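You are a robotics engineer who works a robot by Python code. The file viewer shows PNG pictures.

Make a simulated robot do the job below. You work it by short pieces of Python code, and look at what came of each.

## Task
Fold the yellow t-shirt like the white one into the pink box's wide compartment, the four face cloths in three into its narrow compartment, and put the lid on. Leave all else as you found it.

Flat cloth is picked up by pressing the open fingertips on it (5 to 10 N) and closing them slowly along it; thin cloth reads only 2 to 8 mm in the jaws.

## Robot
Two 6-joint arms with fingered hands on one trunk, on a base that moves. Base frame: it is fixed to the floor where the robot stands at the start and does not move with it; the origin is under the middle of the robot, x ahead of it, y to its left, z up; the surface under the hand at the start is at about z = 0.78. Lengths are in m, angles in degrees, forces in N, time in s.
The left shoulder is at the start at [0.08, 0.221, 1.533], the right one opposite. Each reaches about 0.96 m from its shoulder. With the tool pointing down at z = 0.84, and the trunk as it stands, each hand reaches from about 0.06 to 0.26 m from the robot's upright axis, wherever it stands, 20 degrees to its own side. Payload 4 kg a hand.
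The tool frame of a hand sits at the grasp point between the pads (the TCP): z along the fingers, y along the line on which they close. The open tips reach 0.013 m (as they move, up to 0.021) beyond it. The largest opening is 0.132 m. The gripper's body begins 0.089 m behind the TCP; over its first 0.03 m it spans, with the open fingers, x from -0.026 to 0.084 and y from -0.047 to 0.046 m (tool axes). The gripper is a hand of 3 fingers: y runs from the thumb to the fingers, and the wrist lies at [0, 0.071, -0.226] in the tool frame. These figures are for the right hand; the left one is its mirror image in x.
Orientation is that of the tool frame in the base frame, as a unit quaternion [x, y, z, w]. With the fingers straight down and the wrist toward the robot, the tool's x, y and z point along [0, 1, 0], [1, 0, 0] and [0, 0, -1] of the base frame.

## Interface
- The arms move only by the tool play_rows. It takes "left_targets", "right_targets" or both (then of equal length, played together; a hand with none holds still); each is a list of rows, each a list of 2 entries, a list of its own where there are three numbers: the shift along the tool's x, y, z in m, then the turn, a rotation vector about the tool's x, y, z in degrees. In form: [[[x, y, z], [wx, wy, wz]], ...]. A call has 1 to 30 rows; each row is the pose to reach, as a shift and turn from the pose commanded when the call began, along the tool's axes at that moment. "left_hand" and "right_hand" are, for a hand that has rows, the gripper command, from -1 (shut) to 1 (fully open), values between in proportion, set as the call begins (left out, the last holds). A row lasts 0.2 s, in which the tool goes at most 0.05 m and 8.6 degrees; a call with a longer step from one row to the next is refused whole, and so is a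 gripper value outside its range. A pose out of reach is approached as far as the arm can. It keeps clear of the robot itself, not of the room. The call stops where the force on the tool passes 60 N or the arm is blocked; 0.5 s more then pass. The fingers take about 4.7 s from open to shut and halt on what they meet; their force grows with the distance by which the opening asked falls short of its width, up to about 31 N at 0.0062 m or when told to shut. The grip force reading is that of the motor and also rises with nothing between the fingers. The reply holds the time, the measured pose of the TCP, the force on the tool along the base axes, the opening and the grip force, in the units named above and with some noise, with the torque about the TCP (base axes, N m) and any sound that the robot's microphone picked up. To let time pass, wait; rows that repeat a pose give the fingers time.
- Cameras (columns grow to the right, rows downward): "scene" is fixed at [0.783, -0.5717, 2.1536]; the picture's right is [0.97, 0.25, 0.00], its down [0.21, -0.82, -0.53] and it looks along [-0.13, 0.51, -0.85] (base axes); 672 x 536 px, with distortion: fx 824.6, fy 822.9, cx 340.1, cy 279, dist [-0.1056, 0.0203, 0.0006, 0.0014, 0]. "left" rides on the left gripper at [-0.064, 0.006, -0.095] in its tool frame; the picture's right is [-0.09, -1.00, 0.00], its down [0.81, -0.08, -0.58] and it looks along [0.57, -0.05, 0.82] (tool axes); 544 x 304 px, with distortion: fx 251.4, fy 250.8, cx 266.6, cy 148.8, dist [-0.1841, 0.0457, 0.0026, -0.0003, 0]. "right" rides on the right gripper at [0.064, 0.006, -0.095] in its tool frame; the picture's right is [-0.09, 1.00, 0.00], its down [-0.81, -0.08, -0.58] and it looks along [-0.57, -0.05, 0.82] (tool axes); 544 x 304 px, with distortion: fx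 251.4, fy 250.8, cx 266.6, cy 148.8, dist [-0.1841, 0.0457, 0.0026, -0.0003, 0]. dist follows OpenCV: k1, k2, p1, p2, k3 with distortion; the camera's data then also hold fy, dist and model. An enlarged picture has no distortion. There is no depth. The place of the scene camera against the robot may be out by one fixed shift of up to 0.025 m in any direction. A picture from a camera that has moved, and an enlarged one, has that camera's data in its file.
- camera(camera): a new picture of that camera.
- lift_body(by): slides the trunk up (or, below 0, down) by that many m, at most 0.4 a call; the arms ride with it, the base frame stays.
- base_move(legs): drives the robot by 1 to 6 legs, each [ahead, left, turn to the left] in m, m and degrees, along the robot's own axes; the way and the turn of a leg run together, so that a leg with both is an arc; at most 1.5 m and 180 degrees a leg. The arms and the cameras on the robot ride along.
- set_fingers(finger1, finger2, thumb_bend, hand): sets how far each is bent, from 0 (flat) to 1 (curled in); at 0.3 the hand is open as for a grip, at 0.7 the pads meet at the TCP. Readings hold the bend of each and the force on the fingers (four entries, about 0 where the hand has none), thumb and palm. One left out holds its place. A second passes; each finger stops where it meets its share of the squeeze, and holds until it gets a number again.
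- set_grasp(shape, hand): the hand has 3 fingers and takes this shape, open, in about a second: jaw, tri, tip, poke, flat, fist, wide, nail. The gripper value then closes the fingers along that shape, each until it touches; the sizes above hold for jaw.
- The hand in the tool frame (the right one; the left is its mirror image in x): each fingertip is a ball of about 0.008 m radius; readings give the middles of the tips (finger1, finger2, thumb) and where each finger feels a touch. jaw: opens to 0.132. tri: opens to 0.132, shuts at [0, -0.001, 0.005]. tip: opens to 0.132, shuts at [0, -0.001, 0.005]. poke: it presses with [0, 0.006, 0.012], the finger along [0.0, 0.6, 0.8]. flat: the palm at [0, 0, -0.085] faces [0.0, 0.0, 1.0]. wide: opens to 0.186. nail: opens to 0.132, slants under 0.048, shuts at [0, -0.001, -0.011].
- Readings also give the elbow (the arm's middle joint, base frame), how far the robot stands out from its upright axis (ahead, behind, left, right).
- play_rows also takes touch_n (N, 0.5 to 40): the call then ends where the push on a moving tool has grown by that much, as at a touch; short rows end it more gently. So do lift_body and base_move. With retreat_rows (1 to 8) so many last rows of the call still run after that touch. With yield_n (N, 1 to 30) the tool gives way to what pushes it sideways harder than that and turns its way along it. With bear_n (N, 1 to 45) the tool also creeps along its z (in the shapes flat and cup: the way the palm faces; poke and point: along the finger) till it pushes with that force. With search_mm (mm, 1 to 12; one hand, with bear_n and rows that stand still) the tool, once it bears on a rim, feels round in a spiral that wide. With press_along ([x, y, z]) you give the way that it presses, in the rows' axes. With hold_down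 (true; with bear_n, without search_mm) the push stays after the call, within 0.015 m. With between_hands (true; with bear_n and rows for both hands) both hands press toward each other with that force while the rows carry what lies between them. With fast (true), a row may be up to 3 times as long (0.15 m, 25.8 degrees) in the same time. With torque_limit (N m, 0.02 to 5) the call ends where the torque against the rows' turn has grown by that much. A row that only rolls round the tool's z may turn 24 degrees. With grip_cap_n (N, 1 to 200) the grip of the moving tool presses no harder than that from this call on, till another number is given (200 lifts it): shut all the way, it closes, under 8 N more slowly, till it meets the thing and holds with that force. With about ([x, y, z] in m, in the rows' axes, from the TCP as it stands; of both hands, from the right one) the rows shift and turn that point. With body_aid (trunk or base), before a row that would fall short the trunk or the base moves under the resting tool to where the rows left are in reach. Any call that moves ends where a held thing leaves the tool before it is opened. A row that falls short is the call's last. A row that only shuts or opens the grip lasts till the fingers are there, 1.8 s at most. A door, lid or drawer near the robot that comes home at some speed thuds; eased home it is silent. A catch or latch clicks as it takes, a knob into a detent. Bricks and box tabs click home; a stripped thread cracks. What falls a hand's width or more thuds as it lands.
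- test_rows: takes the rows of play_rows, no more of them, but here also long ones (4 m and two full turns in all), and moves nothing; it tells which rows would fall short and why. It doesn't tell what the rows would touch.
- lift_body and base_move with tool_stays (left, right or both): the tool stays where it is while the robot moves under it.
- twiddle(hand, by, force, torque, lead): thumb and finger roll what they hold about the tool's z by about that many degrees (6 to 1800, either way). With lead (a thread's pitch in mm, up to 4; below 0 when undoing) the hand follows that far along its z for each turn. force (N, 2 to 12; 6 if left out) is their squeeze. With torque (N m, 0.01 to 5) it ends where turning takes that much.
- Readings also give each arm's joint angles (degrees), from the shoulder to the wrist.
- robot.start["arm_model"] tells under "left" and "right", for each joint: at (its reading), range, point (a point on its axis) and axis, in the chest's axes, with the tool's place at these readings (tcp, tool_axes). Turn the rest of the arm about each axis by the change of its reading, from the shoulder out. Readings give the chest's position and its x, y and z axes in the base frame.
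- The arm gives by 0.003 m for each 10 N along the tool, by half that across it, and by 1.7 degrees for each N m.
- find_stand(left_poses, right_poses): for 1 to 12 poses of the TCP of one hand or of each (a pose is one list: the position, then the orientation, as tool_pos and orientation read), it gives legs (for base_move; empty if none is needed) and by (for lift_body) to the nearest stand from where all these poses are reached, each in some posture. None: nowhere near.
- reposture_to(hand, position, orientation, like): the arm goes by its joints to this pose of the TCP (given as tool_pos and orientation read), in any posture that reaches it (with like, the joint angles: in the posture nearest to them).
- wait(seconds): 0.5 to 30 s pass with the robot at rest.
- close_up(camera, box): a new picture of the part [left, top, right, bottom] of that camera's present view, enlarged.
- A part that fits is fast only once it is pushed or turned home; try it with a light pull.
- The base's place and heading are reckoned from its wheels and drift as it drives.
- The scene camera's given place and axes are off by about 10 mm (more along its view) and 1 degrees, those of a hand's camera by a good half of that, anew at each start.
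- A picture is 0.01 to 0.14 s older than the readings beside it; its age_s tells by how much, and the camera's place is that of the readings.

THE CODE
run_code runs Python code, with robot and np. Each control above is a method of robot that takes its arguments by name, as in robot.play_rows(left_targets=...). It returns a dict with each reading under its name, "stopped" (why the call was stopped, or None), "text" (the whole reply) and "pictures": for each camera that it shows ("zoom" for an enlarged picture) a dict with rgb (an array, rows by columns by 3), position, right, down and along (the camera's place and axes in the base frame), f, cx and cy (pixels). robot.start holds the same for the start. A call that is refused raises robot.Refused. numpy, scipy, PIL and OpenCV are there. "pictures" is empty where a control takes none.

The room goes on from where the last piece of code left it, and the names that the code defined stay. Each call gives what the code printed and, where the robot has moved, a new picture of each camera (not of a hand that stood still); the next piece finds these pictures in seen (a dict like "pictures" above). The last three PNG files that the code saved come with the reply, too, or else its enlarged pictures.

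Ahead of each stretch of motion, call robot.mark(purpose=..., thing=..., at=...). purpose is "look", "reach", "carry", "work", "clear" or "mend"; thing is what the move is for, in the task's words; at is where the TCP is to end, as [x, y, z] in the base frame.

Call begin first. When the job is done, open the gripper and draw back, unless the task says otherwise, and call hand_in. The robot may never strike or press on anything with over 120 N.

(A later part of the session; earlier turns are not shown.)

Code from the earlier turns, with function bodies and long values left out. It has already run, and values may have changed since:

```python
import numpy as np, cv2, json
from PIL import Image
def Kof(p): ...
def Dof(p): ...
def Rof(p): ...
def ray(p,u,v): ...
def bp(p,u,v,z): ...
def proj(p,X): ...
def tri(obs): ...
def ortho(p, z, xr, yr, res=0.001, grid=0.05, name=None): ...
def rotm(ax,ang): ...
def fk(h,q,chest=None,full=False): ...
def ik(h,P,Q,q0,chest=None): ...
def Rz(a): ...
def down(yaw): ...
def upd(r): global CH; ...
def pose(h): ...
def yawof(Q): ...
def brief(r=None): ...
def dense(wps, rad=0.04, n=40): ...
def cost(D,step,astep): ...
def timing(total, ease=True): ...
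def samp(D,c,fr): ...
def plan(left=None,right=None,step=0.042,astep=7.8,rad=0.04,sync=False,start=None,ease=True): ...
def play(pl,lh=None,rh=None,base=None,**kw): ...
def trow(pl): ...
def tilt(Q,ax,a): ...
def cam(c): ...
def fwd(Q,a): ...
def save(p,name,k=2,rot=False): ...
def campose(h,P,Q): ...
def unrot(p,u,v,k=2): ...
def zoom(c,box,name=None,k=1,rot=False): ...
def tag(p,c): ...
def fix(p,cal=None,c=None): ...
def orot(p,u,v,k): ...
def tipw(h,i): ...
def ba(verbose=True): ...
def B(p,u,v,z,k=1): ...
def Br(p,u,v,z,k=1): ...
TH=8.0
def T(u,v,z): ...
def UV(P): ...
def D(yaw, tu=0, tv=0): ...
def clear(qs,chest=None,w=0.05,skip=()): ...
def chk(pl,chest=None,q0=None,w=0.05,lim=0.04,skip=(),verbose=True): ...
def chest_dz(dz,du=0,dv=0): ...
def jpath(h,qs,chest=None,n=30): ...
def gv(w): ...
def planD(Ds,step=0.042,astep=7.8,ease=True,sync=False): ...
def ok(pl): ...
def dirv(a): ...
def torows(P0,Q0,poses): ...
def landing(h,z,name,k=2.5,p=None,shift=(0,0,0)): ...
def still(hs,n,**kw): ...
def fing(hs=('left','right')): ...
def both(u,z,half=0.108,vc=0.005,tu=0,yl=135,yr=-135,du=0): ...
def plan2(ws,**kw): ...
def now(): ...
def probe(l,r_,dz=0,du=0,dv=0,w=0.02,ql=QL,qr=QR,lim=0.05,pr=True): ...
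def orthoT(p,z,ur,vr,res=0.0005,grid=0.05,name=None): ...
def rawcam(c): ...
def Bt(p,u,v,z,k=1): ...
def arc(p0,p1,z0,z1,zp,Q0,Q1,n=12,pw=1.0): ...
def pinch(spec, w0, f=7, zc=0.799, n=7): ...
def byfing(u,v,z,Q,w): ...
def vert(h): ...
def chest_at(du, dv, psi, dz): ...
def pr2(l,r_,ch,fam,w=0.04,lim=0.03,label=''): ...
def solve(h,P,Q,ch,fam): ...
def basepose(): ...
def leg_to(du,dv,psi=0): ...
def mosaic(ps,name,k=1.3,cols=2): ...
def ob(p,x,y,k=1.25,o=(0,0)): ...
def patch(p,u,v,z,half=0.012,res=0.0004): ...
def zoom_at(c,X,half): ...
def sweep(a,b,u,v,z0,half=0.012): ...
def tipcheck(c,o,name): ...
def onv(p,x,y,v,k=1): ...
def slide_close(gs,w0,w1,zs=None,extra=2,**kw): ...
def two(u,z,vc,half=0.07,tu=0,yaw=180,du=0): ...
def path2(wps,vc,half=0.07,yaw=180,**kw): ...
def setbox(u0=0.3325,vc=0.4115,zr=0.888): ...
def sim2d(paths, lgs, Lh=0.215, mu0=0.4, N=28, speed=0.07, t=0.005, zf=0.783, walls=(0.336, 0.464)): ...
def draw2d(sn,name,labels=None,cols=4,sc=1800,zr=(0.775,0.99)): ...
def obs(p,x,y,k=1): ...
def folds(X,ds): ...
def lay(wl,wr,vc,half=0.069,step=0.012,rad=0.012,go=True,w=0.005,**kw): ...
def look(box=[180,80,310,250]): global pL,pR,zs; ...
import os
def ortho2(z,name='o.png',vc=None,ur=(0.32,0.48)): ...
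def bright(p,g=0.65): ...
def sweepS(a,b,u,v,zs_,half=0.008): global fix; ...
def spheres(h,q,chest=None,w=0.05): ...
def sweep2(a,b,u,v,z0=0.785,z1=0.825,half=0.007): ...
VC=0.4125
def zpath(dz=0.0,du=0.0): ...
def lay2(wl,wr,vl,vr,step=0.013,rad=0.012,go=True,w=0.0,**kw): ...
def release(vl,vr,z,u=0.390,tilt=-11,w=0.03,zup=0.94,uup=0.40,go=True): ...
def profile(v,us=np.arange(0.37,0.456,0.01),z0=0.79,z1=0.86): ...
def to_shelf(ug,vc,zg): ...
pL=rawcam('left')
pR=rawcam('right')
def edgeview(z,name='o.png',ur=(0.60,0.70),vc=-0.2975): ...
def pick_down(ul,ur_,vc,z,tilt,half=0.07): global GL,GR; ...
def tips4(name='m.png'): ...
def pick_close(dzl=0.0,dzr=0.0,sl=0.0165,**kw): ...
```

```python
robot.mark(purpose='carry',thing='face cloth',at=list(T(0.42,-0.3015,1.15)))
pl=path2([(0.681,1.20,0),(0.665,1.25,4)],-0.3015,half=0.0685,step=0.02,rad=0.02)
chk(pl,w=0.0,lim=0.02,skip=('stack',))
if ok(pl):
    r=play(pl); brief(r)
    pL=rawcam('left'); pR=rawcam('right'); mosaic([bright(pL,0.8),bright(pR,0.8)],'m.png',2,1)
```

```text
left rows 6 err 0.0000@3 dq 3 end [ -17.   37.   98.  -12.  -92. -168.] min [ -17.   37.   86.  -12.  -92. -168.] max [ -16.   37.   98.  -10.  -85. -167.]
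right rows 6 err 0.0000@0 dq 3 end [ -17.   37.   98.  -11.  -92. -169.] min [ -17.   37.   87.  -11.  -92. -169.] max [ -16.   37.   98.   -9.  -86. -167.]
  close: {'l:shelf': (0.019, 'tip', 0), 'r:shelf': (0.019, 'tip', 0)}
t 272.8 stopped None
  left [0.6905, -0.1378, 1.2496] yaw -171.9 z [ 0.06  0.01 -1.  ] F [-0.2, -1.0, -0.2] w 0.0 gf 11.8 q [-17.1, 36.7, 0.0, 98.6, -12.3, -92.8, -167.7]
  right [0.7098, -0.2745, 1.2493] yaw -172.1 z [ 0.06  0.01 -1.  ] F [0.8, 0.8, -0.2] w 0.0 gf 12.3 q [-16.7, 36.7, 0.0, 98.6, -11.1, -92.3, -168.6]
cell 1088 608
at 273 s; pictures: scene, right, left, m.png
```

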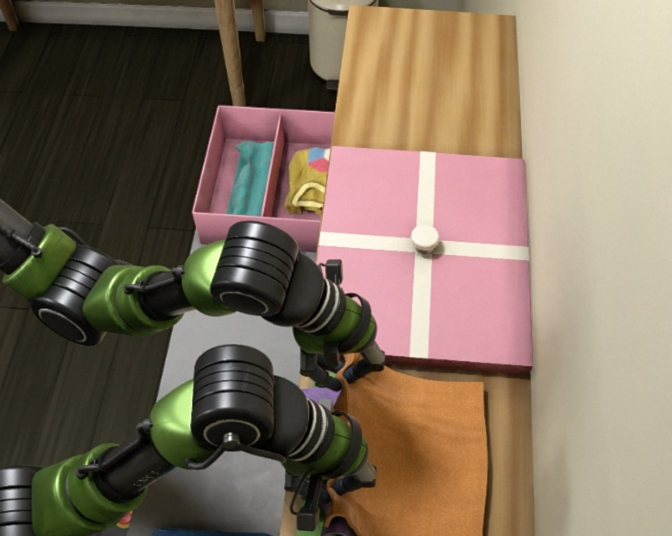

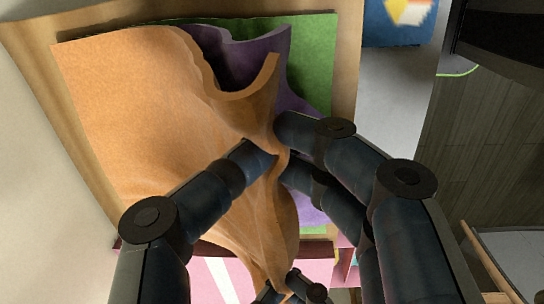

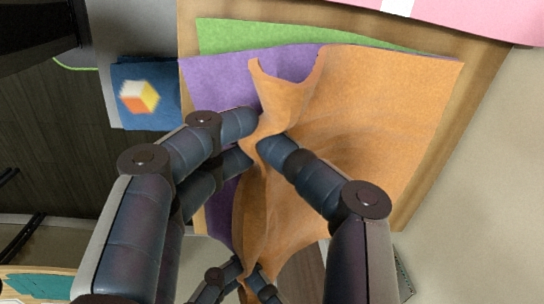

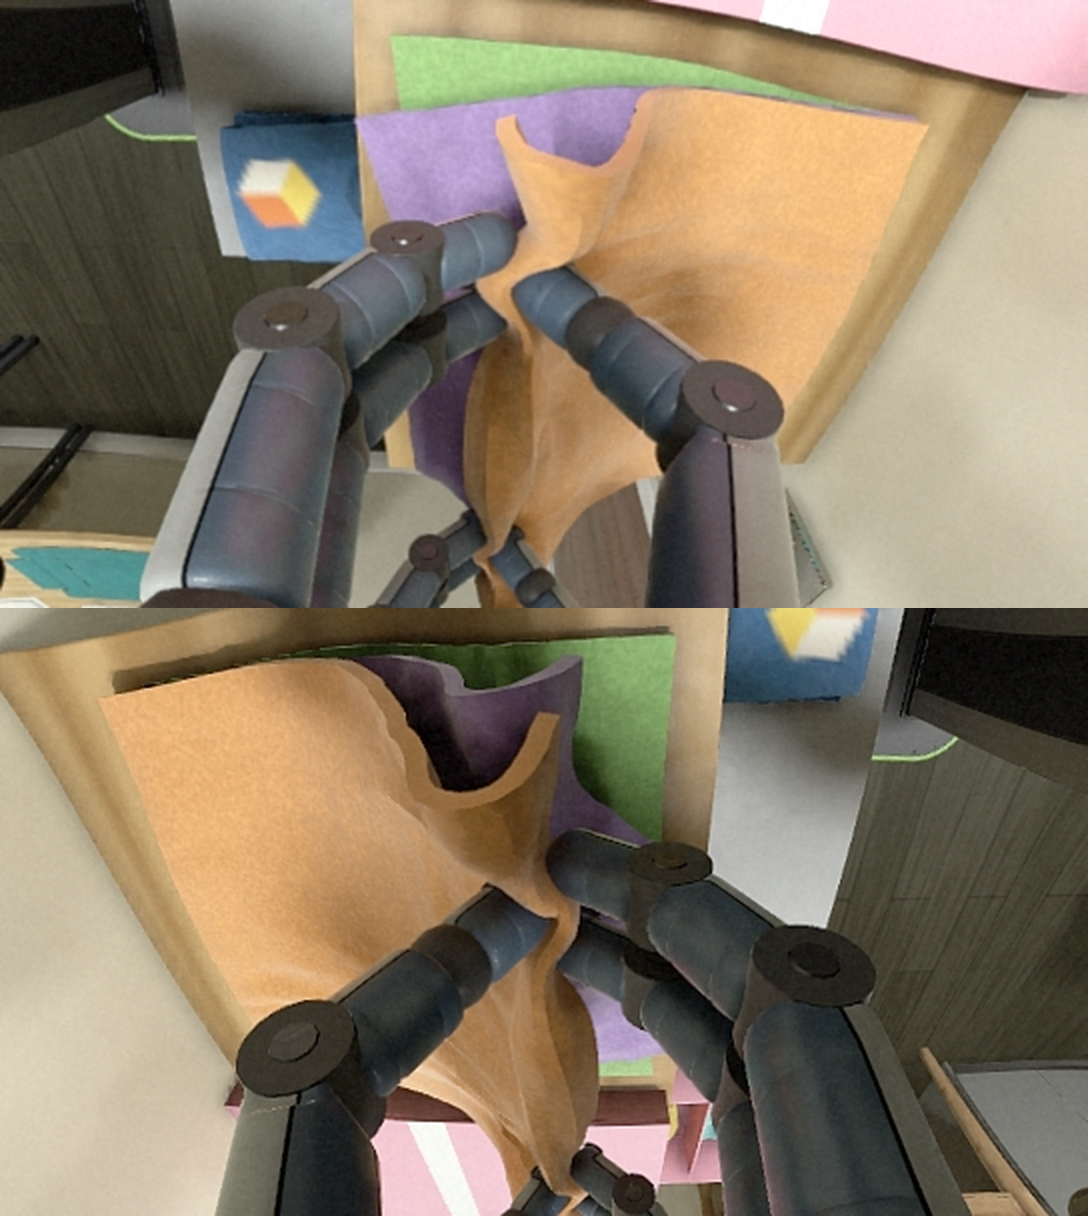

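```python
a=zoom('left',[130,215,350,304]); b=zoom('right',[170,0,390,150]); mosaic([bright(a,0.7),bright(b,0.7)],'m.png',2,1)
orthoT(pL,1.16,(0.57,0.90),(-0.45,-0.15),res=0.0005,grid=0.02,name='o1.png'); orthoT(pR,1.16,(0.57,0.90),(-0.45,-0.15),res=0.0005,grid=0.02,name='o2.png')
A=Image.open('o1.png');Bm=Image.open('o2.png'); M=Image.new('RGB',(A.width*2+6,A.height)); M.paste(A,(0,0)); M.paste(Bm,(A.width+6,0)); M.save('o2.png')
os.remove('o1.png')
```

```text
cell 1088 614
at 273 s; pictures: m.png, o2.png
```

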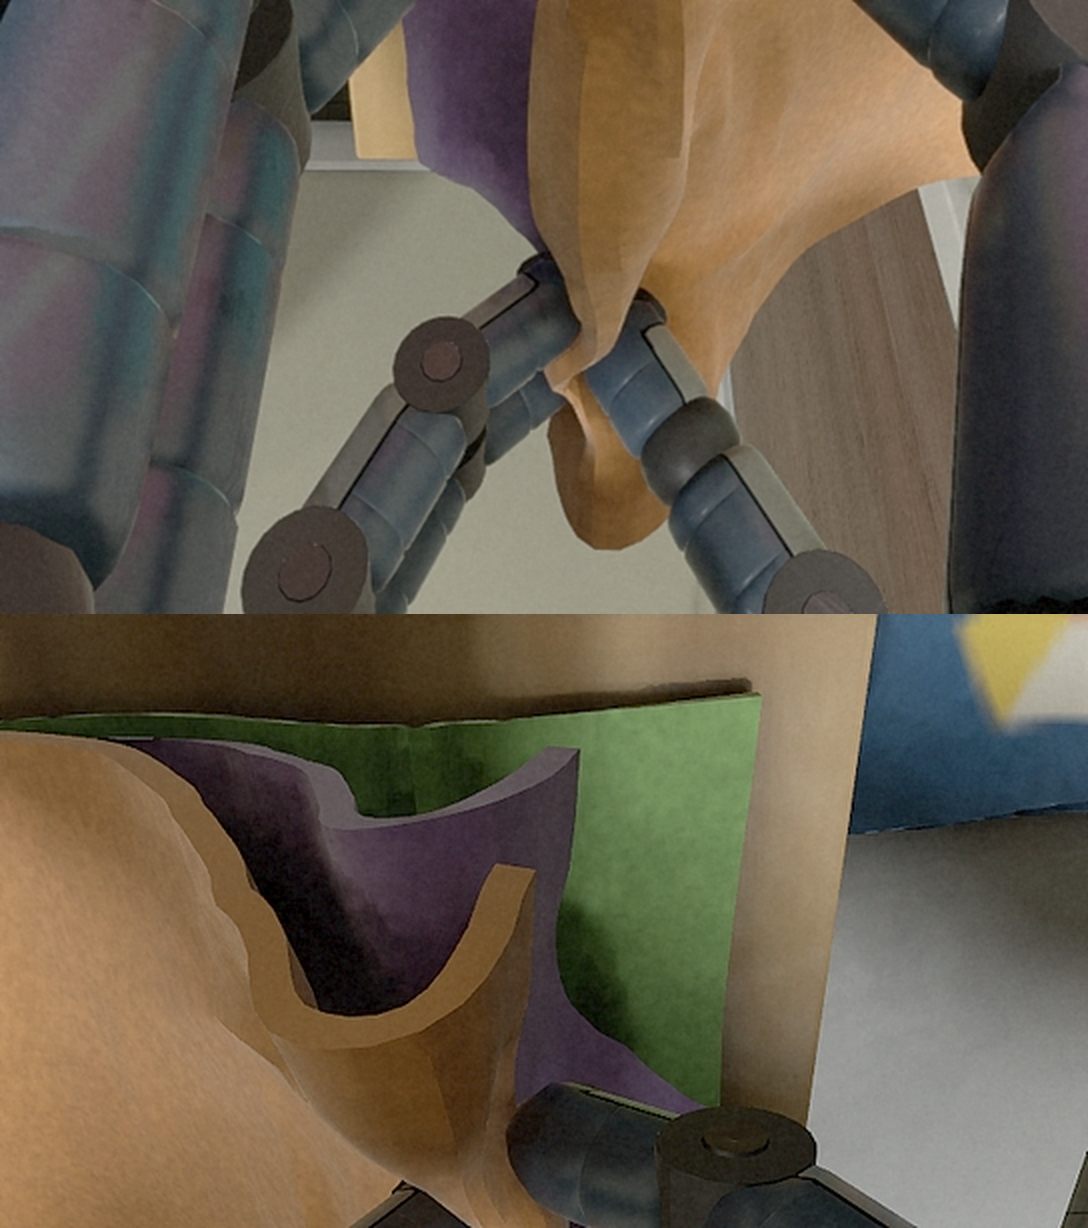

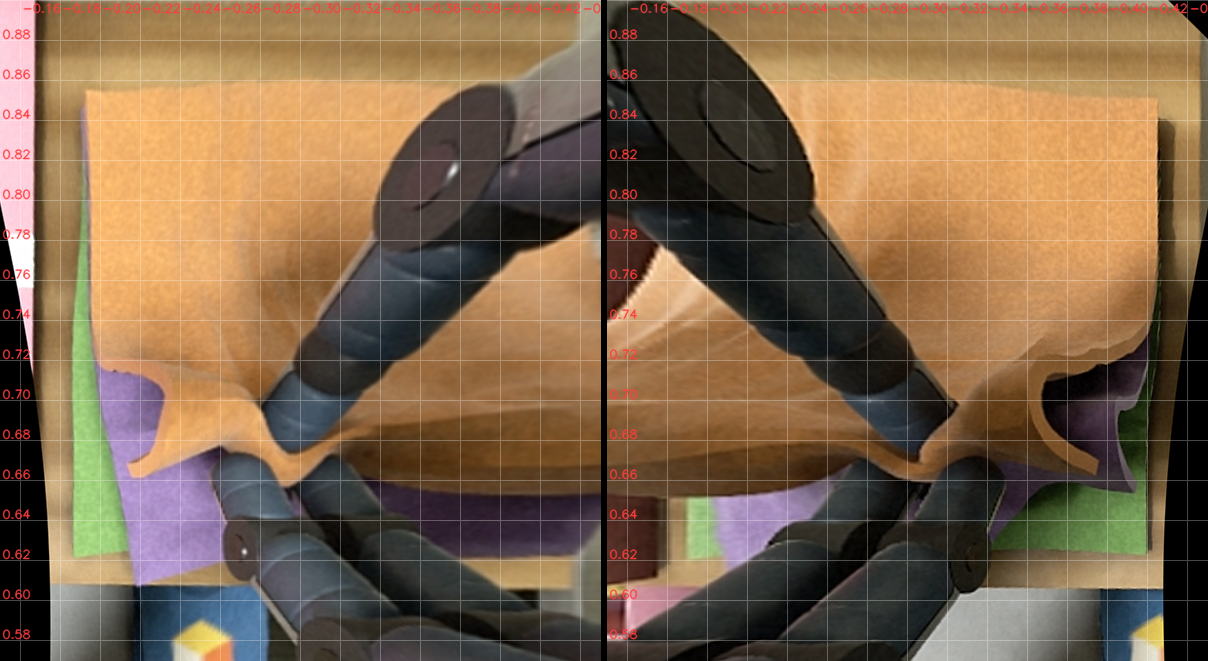

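```python
robot.mark(purpose='mend',thing='face cloth',at=list(T(0.688,-0.37,1.178)))
pl=plan(left=[(T(0.686,-0.233,1.215),D(180)),(T(0.690,-0.233,1.186),D(180))],right=[(T(0.684,-0.370,1.212),D(180)),(T(0.688,-0.370,1.178),D(180))],step=0.018,rad=0.02,sync=True)
chk(pl,w=0.0,lim=0.02,skip=('stack',))
if ok(pl):
    r=play(pl); brief(r)
    g=(T(0.688,-0.370,1.178),D(180)); g2=(T(0.688,-0.370,1.182),D(180))
    r=play({'right':[g,g,g,g2]},rh=gv(0.016)); brief(r); fing(['right'])
    pL=rawcam('left'); pR=rawcam('right'); a=zoom('left',[130,200,330,304]); b=zoom('right',[160,10,420,200]); mosaic([bright(a,0.7),bright(b,0.7)],'m.png',2,1)
```

```text
left rows 6 err 0.0000@2 dq 4 end [ -16.   37.   86.  -10.  -84. -166.] min [ -17.   37.   86.  -12.  -92. -167.] max [ -16.   38.   96.  -10.  -84. -166.]
right rows 6 err 0.0000@2 dq 4 end [ -16.   36.   86.  -10.  -83. -167.] min [ -16.   36.   86.  -11.  -91. -168.] max [ -16.   38.   96.  -10.  -83. -167.]
  close: {'r:shelf': (0.015, 'tip', 5)}
t 274.6 stopped None
  left [0.7154, -0.1348, 1.1867] yaw -171.9 z [ 0. -0. -1.] F [0.0, -1.2, 0.1] w 0.0 gf 11.9 q [-15.8, 36.7, 0.0, 87.0, -10.5, -84.5, -166.2]
  right [0.7332, -0.2716, 1.1812] yaw -172.0 z [ 0.01 -0.   -1.  ] F [-0.2, 0.4, 6.3] w 0.0 gf 12.1 q [-15.7, 36.0, 0.0, 87.1, -10.0, -83.5, -167.3]
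t 276.0 stopped None
  left [0.716, -0.1347, 1.1861] yaw -171.9 z [ 0. -0. -1.] F [-0.2, -0.4, 0.4] w 0.0 gf 12.0 q [-15.8, 36.6, 0.0, 87.1, -10.5, -84.6, -166.2]
  right [0.7325, -0.2703, 1.1791] yaw -172.0 z [-0.01  0.   -1.  ] F [0.2, 0.6, 0.8] w 0.0162 gf 9.6 q [-15.7, 36.3, 0.0, 86.5, -9.6, -84.1, -167.2]
   right tips [[0.0118, 0.0128, 0.0038], [-0.0122, 0.0134, 0.0028], [-0.0006, -0.0112, 0.0018]] ff [0.0, 0.0, 0.0, 0.1, 0.0, 0.0]
cell 1088 614
at 276 s; pictures: scene, right, left, m.png
```

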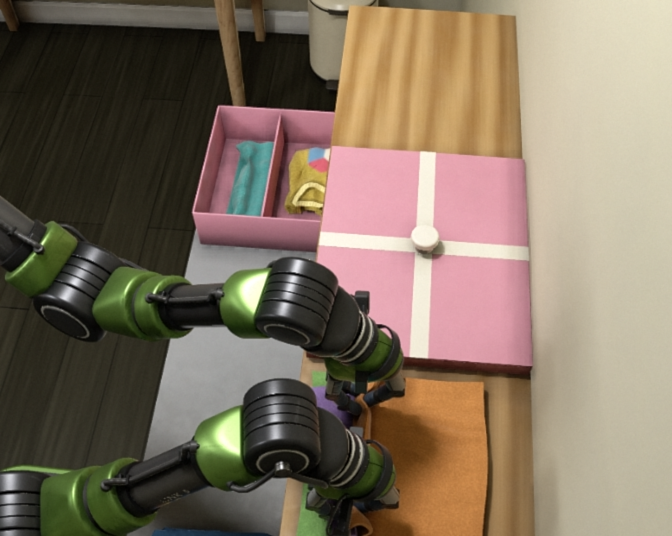

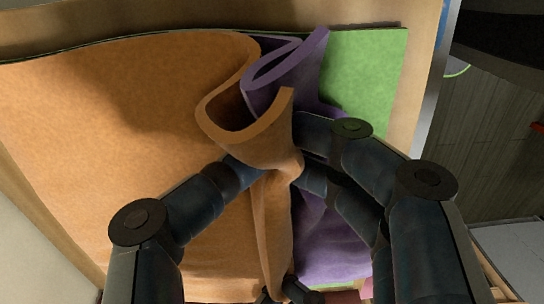

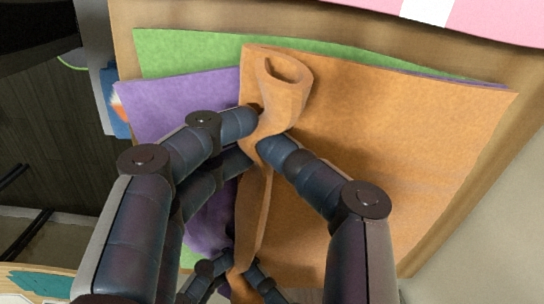

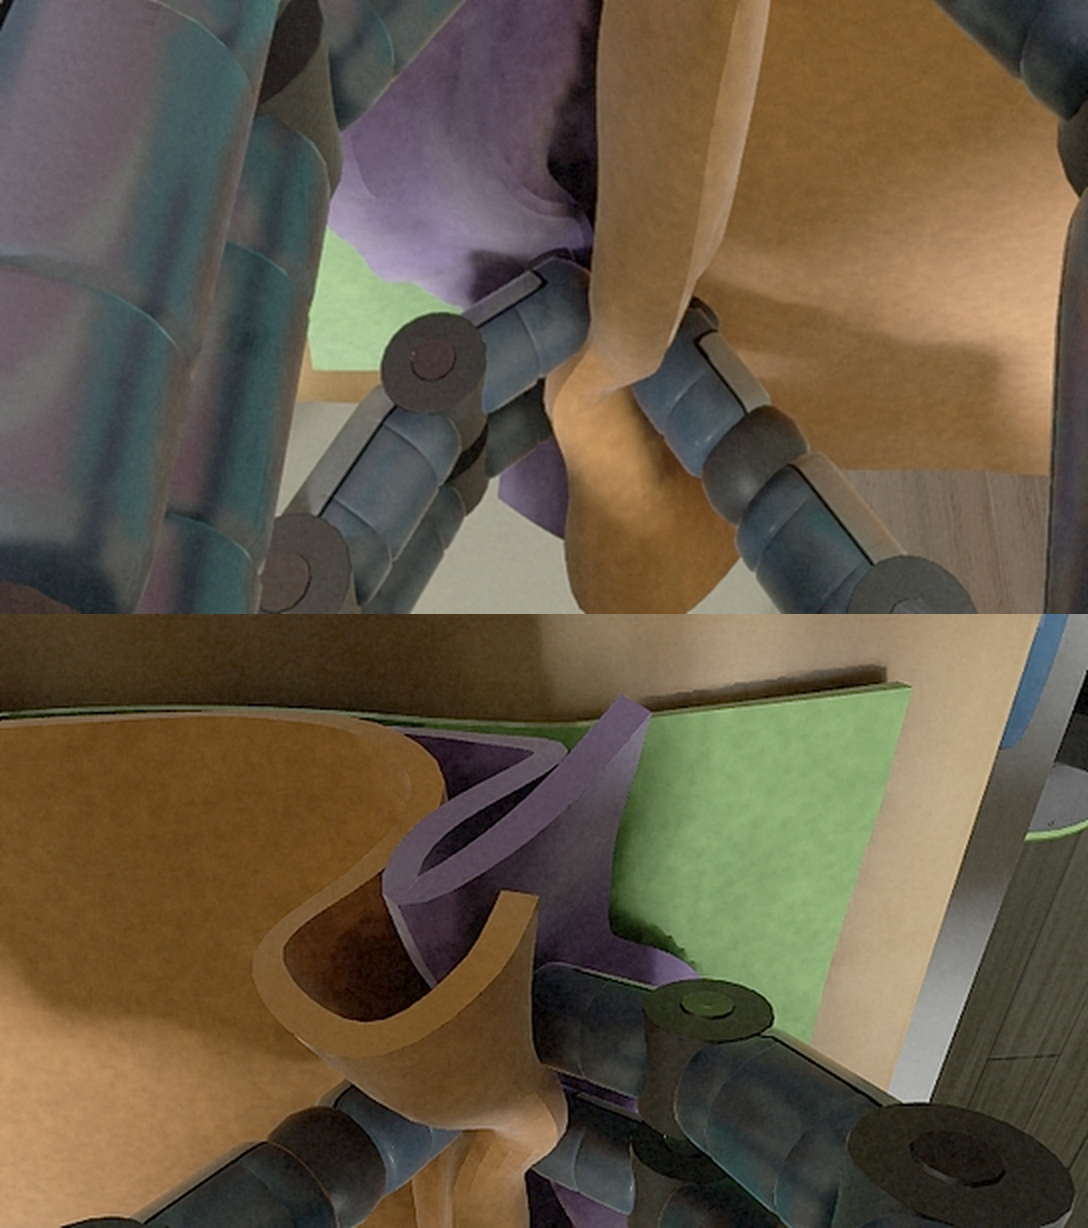

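```python
pl=plan(left=[(T(0.688,-0.233,1.203),D(180))],right=[(T(0.688,-0.366,1.186),D(180)),(T(0.687,-0.360,1.192),D(180))],step=0.005,rad=0.004)
pl={h:[pose(h)]*2+pl[h] for h in pl}
r=play(pl,rh=gv(0.026)); brief(r); fing(['right'])
pL=rawcam('left'); pR=rawcam('right'); a=zoom('left',[130,190,330,304]); b=zoom('right',[160,10,420,200]); mosaic([bright(a,0.7),bright(b,0.7)],'m.png',2,1)
```

```text
t 279.0 stopped None
  left [0.7142, -0.1349, 1.2027] yaw -171.9 z [ 0. -0. -1.] F [-0.2, -0.2, -0.3] w 0.0 gf 12.2 q [-15.9, 37.6, 0.0, 88.4, -10.5, -86.9, -166.6]
  right [0.7305, -0.2611, 1.1921] yaw -172.0 z [ 0.  0. -1.] F [0.4, 0.0, -0.1] w 0.026 gf 0.1 q [-16.7, 37.2, 0.0, 87.3, -10.3, -85.3, -166.6]
   right tips [[0.0111, 0.0213, 0.0046], [-0.0119, 0.0206, 0.0052], [0.0008, -0.0219, 0.0045]] ff [0.0, 0.0, 0.0, 0.0, 0.1, 0.0]
cell 1088 614
at 279 s; pictures: scene, right, left, m.png
```

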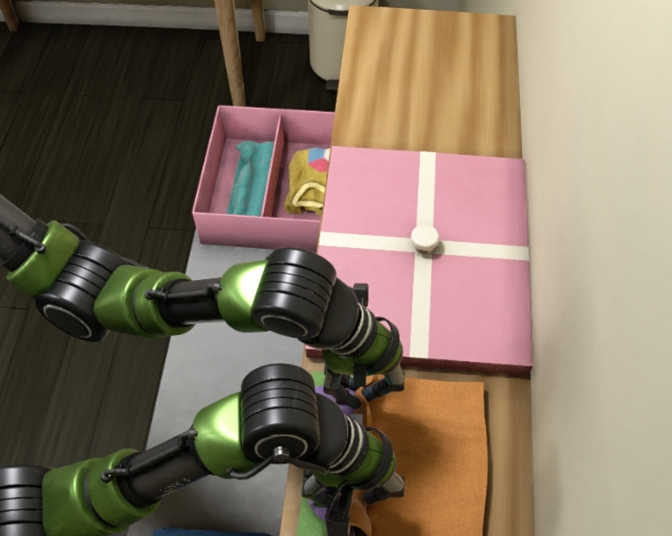

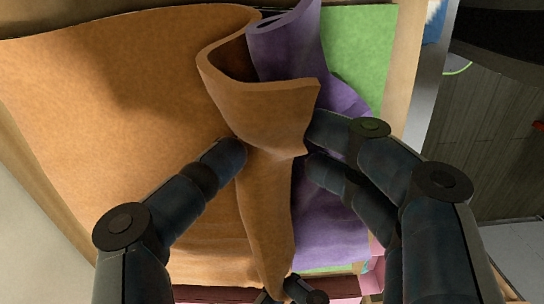

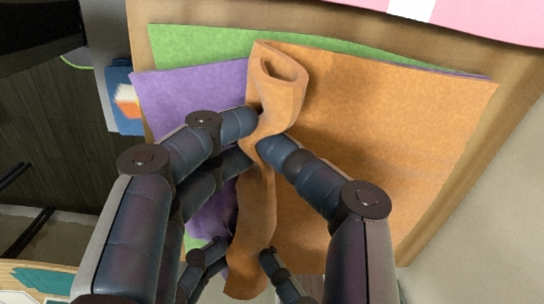

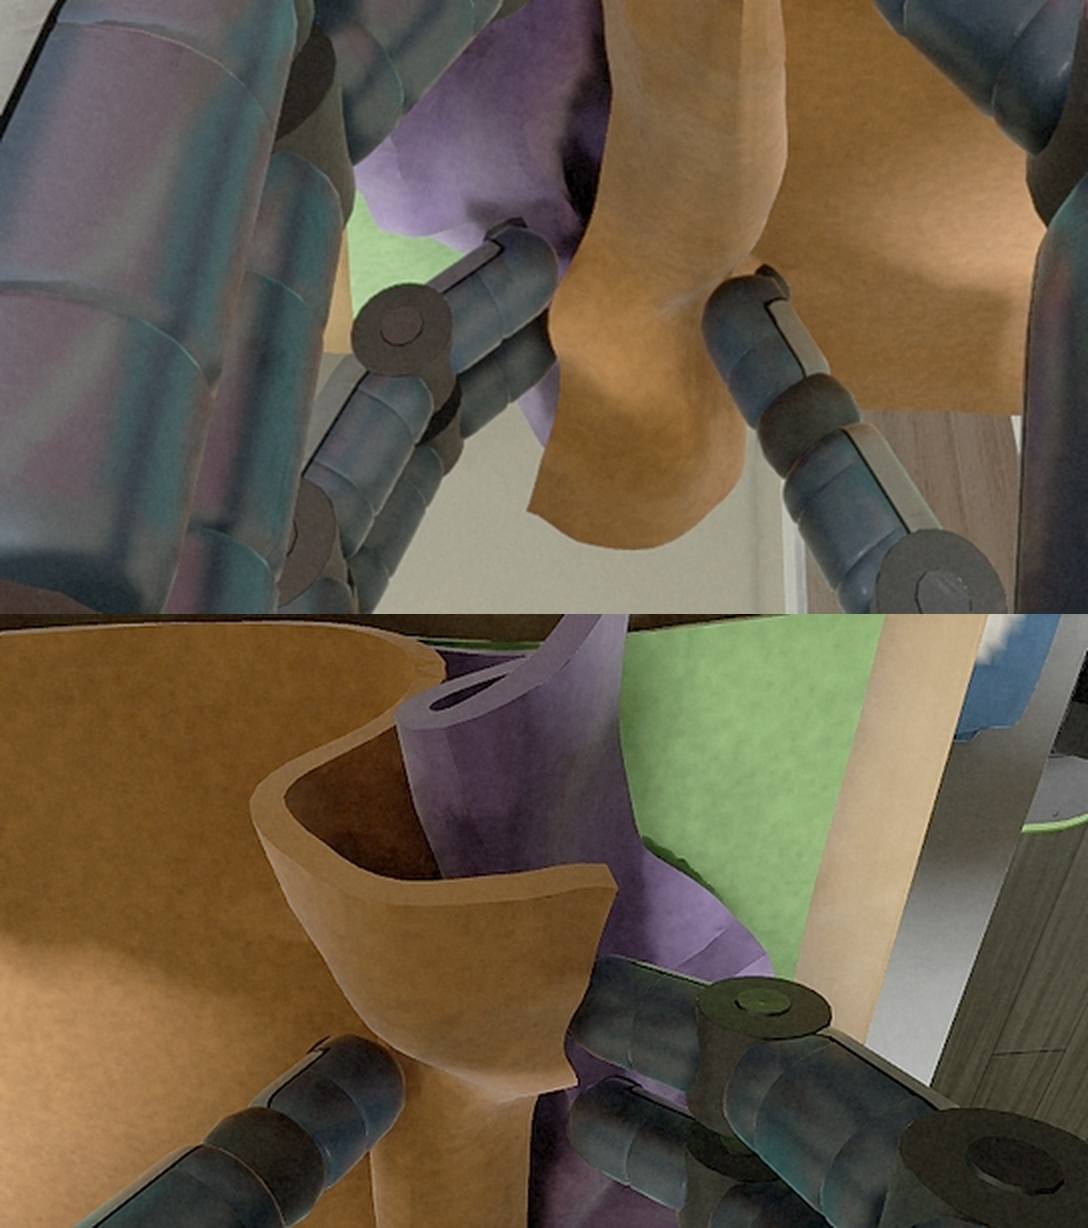

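```python
gl=(T(0.688,-0.234,1.214),D(180)); gr=(T(0.690,-0.360,1.199),D(180))
pl=plan(left=[gl],right=[gr],step=0.004); pl={h:pl[h]+[pl[h][-1]]*(7-len(pl[h])) for h in pl}
r=play(pl,rh=-1,grip_cap_n=12); brief(r); fing(['right'])
pL=rawcam('left'); pR=rawcam('right'); a=zoom('left',[130,190,330,304]); b=zoom('right',[160,10,420,200]); mosaic([bright(a,0.7),bright(b,0.7)],'m.png',2,1)
```

```text
t 280.7 stopped None
  left [0.7136, -0.1363, 1.2139] yaw -172.5 z [ 0.  0. -1.] F [-0.4, -0.4, -0.2] w 0.0 gf 12.3 q [-16.1, 38.5, 0.0, 88.9, -10.7, -88.4, -167.3]
  right [0.7336, -0.2606, 1.1987] yaw -172.0 z [ 0.  0. -1.] F [0.3, 0.5, -0.3] w 0.0 gf 12.0 q [-16.6, 38.1, 0.0, 86.8, -10.2, -85.8, -166.7]
   right tips [[0.0127, 0.0066, 0.0057], [-0.0116, 0.01, 0.0062], [0.0, -0.0074, 0.0045]] ff [0.0, 0.0, 0.0, 0.0, 0.1, 0.0]
cell 1088 614
at 281 s; pictures: scene, right, left, m.png
```

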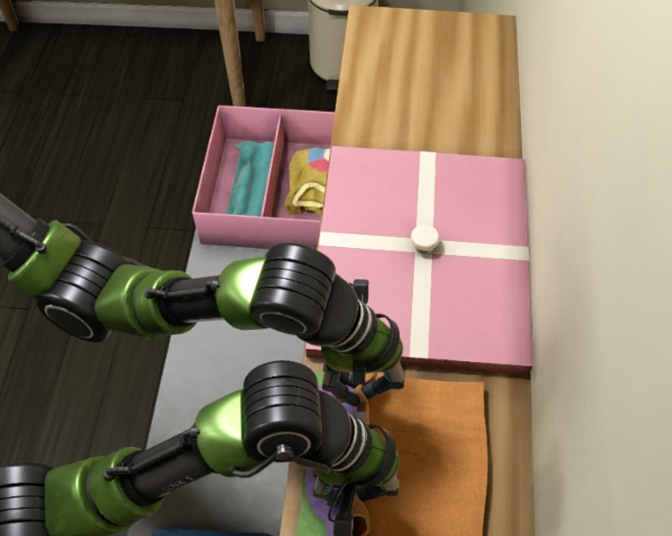

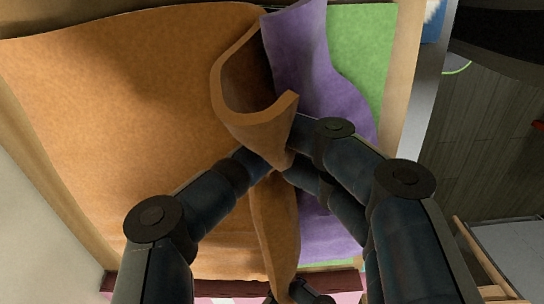

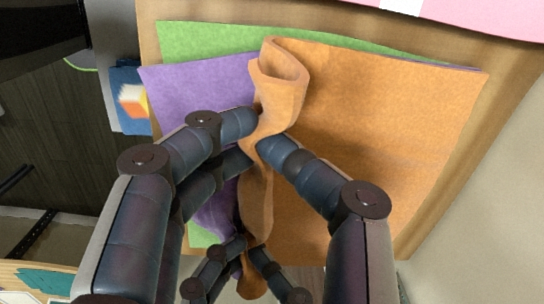

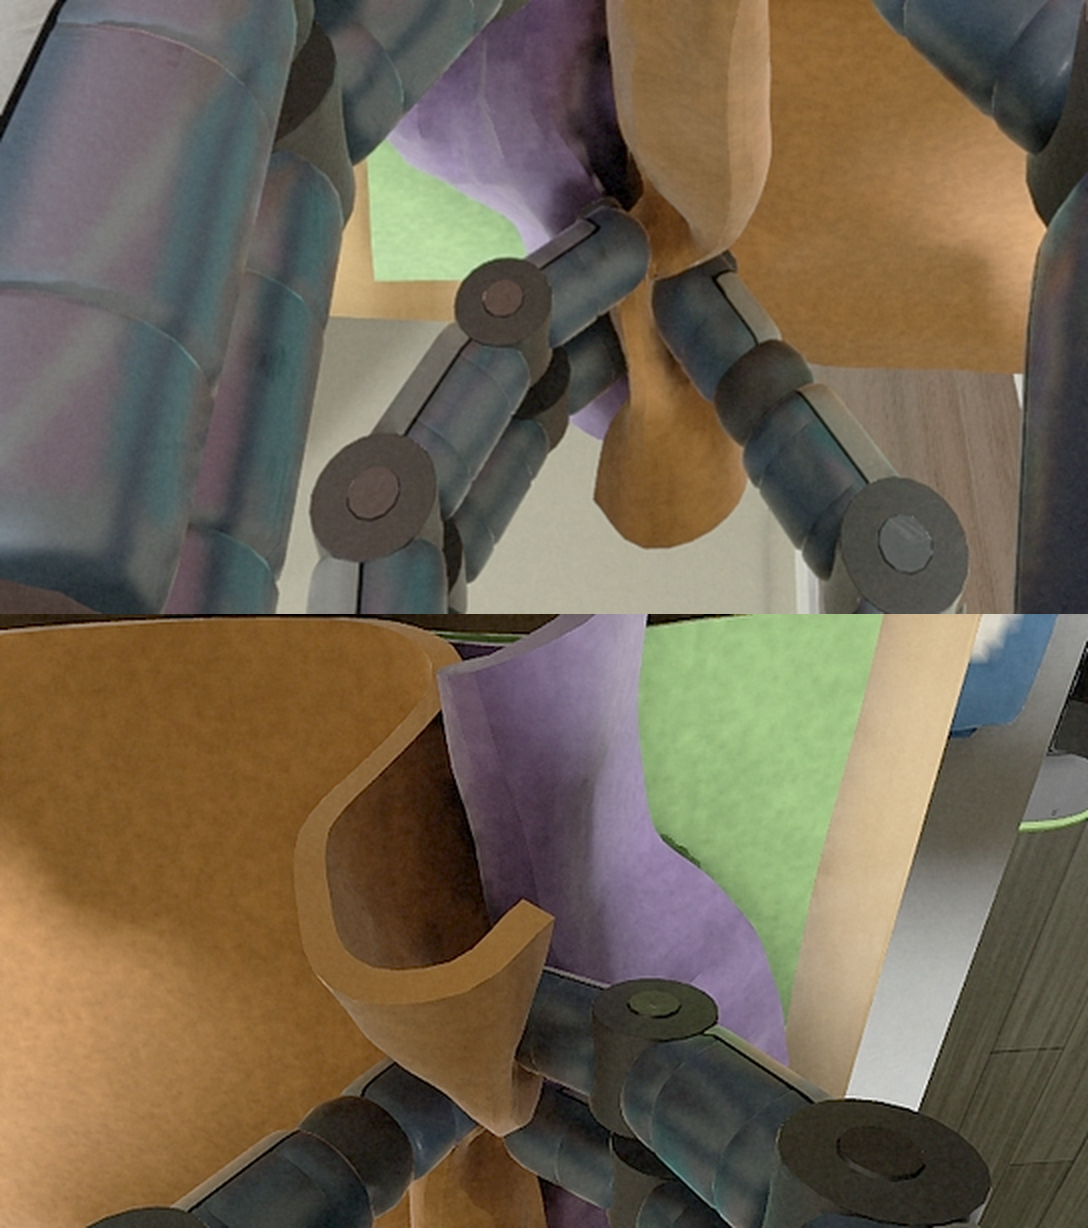

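```python
robot.mark(purpose='carry',thing='face cloth',at=list(T(0.42,-0.3015,1.15)))
pl=plan(left=[(T(0.672,-0.234,1.265),D(180,4))],right=[(T(0.672,-0.362,1.26),D(180,4))],step=0.02)
chk(pl,w=0.0,lim=0.02,skip=('stack',))
if ok(pl):
    r=play(pl); brief(r)
    pL=rawcam('left'); pR=rawcam('right'); mosaic([bright(pL,0.8),bright(pR,0.8)],'m.png',2,1)
```

```text
left rows 5 err 0.0000@1 dq 2 end [ -17.   39.   97.  -12.  -93. -168.] min [ -17.   39.   90.  -12.  -93. -168.] max [ -16.   39.   97.  -11.  -89. -167.]
right rows 5 err 0.0000@1 dq 3 end [ -17.   39.   96.  -12.  -92. -168.] min [ -17.   38.   88.  -12.  -92. -168.] max [ -17.   39.   96.  -10.  -86. -167.]
  close: {'arms': (0.018, 'wrist-wrist', 2)}
t 282.3 stopped None
  left [0.6985, -0.1379, 1.2656] yaw -171.9 z [ 0.06  0.01 -1.  ] F [-0.3, 0.1, -0.1] w 0.0 gf 11.8 q [-17.0, 39.2, 0.0, 97.2, -12.3, -93.8, -168.0]
  right [0.7157, -0.265, 1.2603] yaw -172.0 z [ 0.07  0.   -1.  ] F [1.1, -0.5, -0.7] w 0.0 gf 12.2 q [-17.6, 39.0, 0.0, 96.5, -12.0, -92.8, -168.4]
cell 1088 608
at 282 s; pictures: scene, right, left, m.png
```

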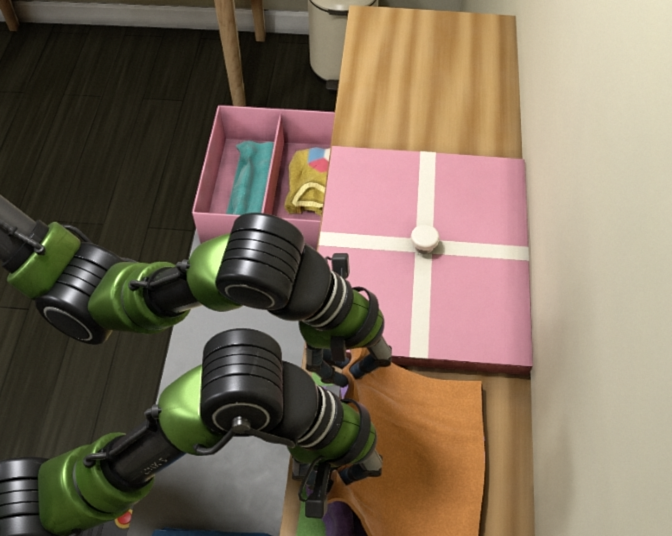

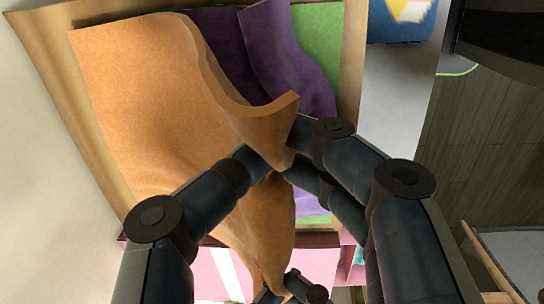

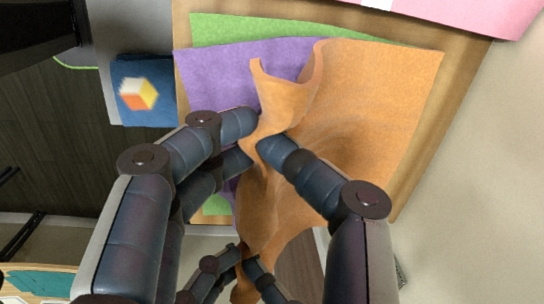

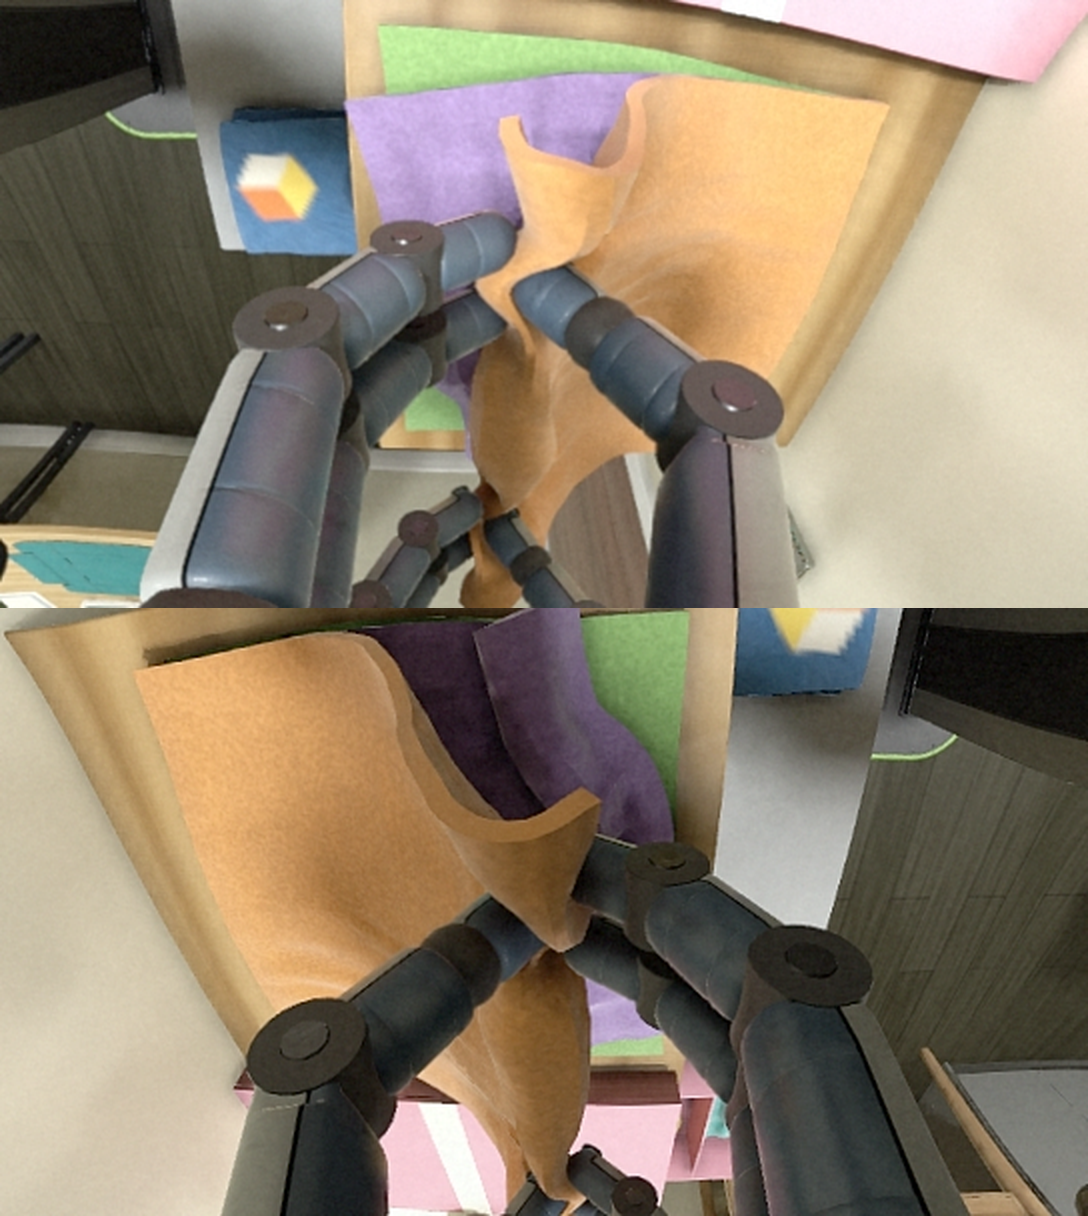

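```python
def to_box(vc,half,zend=1.15,zl=0,first=[(0.60,1.325,14)]):
    pl=path2(first+[(0.52,1.315,18),(0.45,1.24,12),(0.415,zend,0)],vc,half=half,step=0.026,rad=0.05)
    chk(pl,w=0.0,lim=0.015)
    if not ok(pl): return
    r=play(pl); brief(r)
    if r['stopped']: return
    global zstack
    zstack=zoom('scene',[270,350,540,536])
    b=UV(basepose()[0]); lg=leg_to(-0.004,b[1]+VC-vc+0.004); print(lg)
    robot.mark(purpose='carry',thing='face cloth',at=list(T(0.415,VC,zend)))
    r=upd(robot.base_move(legs=[lg])); brief(r); print(r['robot x, y, heading'],[UV(pose(h)[0]).round(4) for h in('left','right')])
to_box(-0.299,0.066)
pL=rawcam('left'); pR=rawcam('right'); mosaic([pL,pR],'m.png',2,1)
zs=zoom('scene',[150,0,370,250],'z.png',1.5); save(zstack,'z2.png',1.5)
```

```text
left rows 16 err 0.0000@5 dq 6 end [ -30.    1.  135.  -20.  -99. -159.] min [ -31.    1.  100.  -25. -103. -170.] max [ -17.   38.  140.  -13.  -94. -159.]
right rows 16 err 0.0000@5 dq 6 end [ -30.    1.  135.  -19.  -99. -160.] min [ -31.    1.   99.  -24. -102. -171.] max [ -18.   38.  140.  -13.  -94. -160.]
  close: {}
t 286.1 stopped None
  left [0.4434, -0.1743, 1.1499] yaw -171.8 z [-0.   -0.01 -1.  ] F [-0.3, -0.1, 0.1] w 0.0 gf 11.8 q [-30.2, 0.8, 0.0, 134.7, -19.2, -99.3, -158.3]
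  right [0.462, -0.3025, 1.1491] yaw -171.9 z [ 0.    0.01 -1.  ] F [0.1, -0.1, 0.0] w 0.0 gf 11.9 q [-29.9, 0.5, 0.0, 134.8, -18.5, -98.2, -159.4]
[0.0, 0.7155, 0.6]
t 290.9 stopped None
  left [0.3491, 0.5304, 1.15] yaw -172.0 z [-0.   -0.01 -1.  ] F [-0.3, -0.5, -0.3] w 0.0 gf 12.2 q [-30.2, 0.8, 0.0, 134.7, -19.2, -99.3, -158.3]
  right [0.3672, 0.4018, 1.149] yaw -172.1 z [ 0.  0. -1.] F [-0.1, 0.1, -0.8] w 0.0 gf 11.8 q [-29.9, 0.4, 0.0, 134.8, -18.4, -98.2, -159.4]
[-0.0633, 0.4121, 7.5] [array([0.4195, 0.4767, 1.15  ]), array([0.4195, 0.3468, 1.149 ])]
cell 1088 608
at 292 s; pictures: scene, right, left, m.png, z.png, z2.png
```

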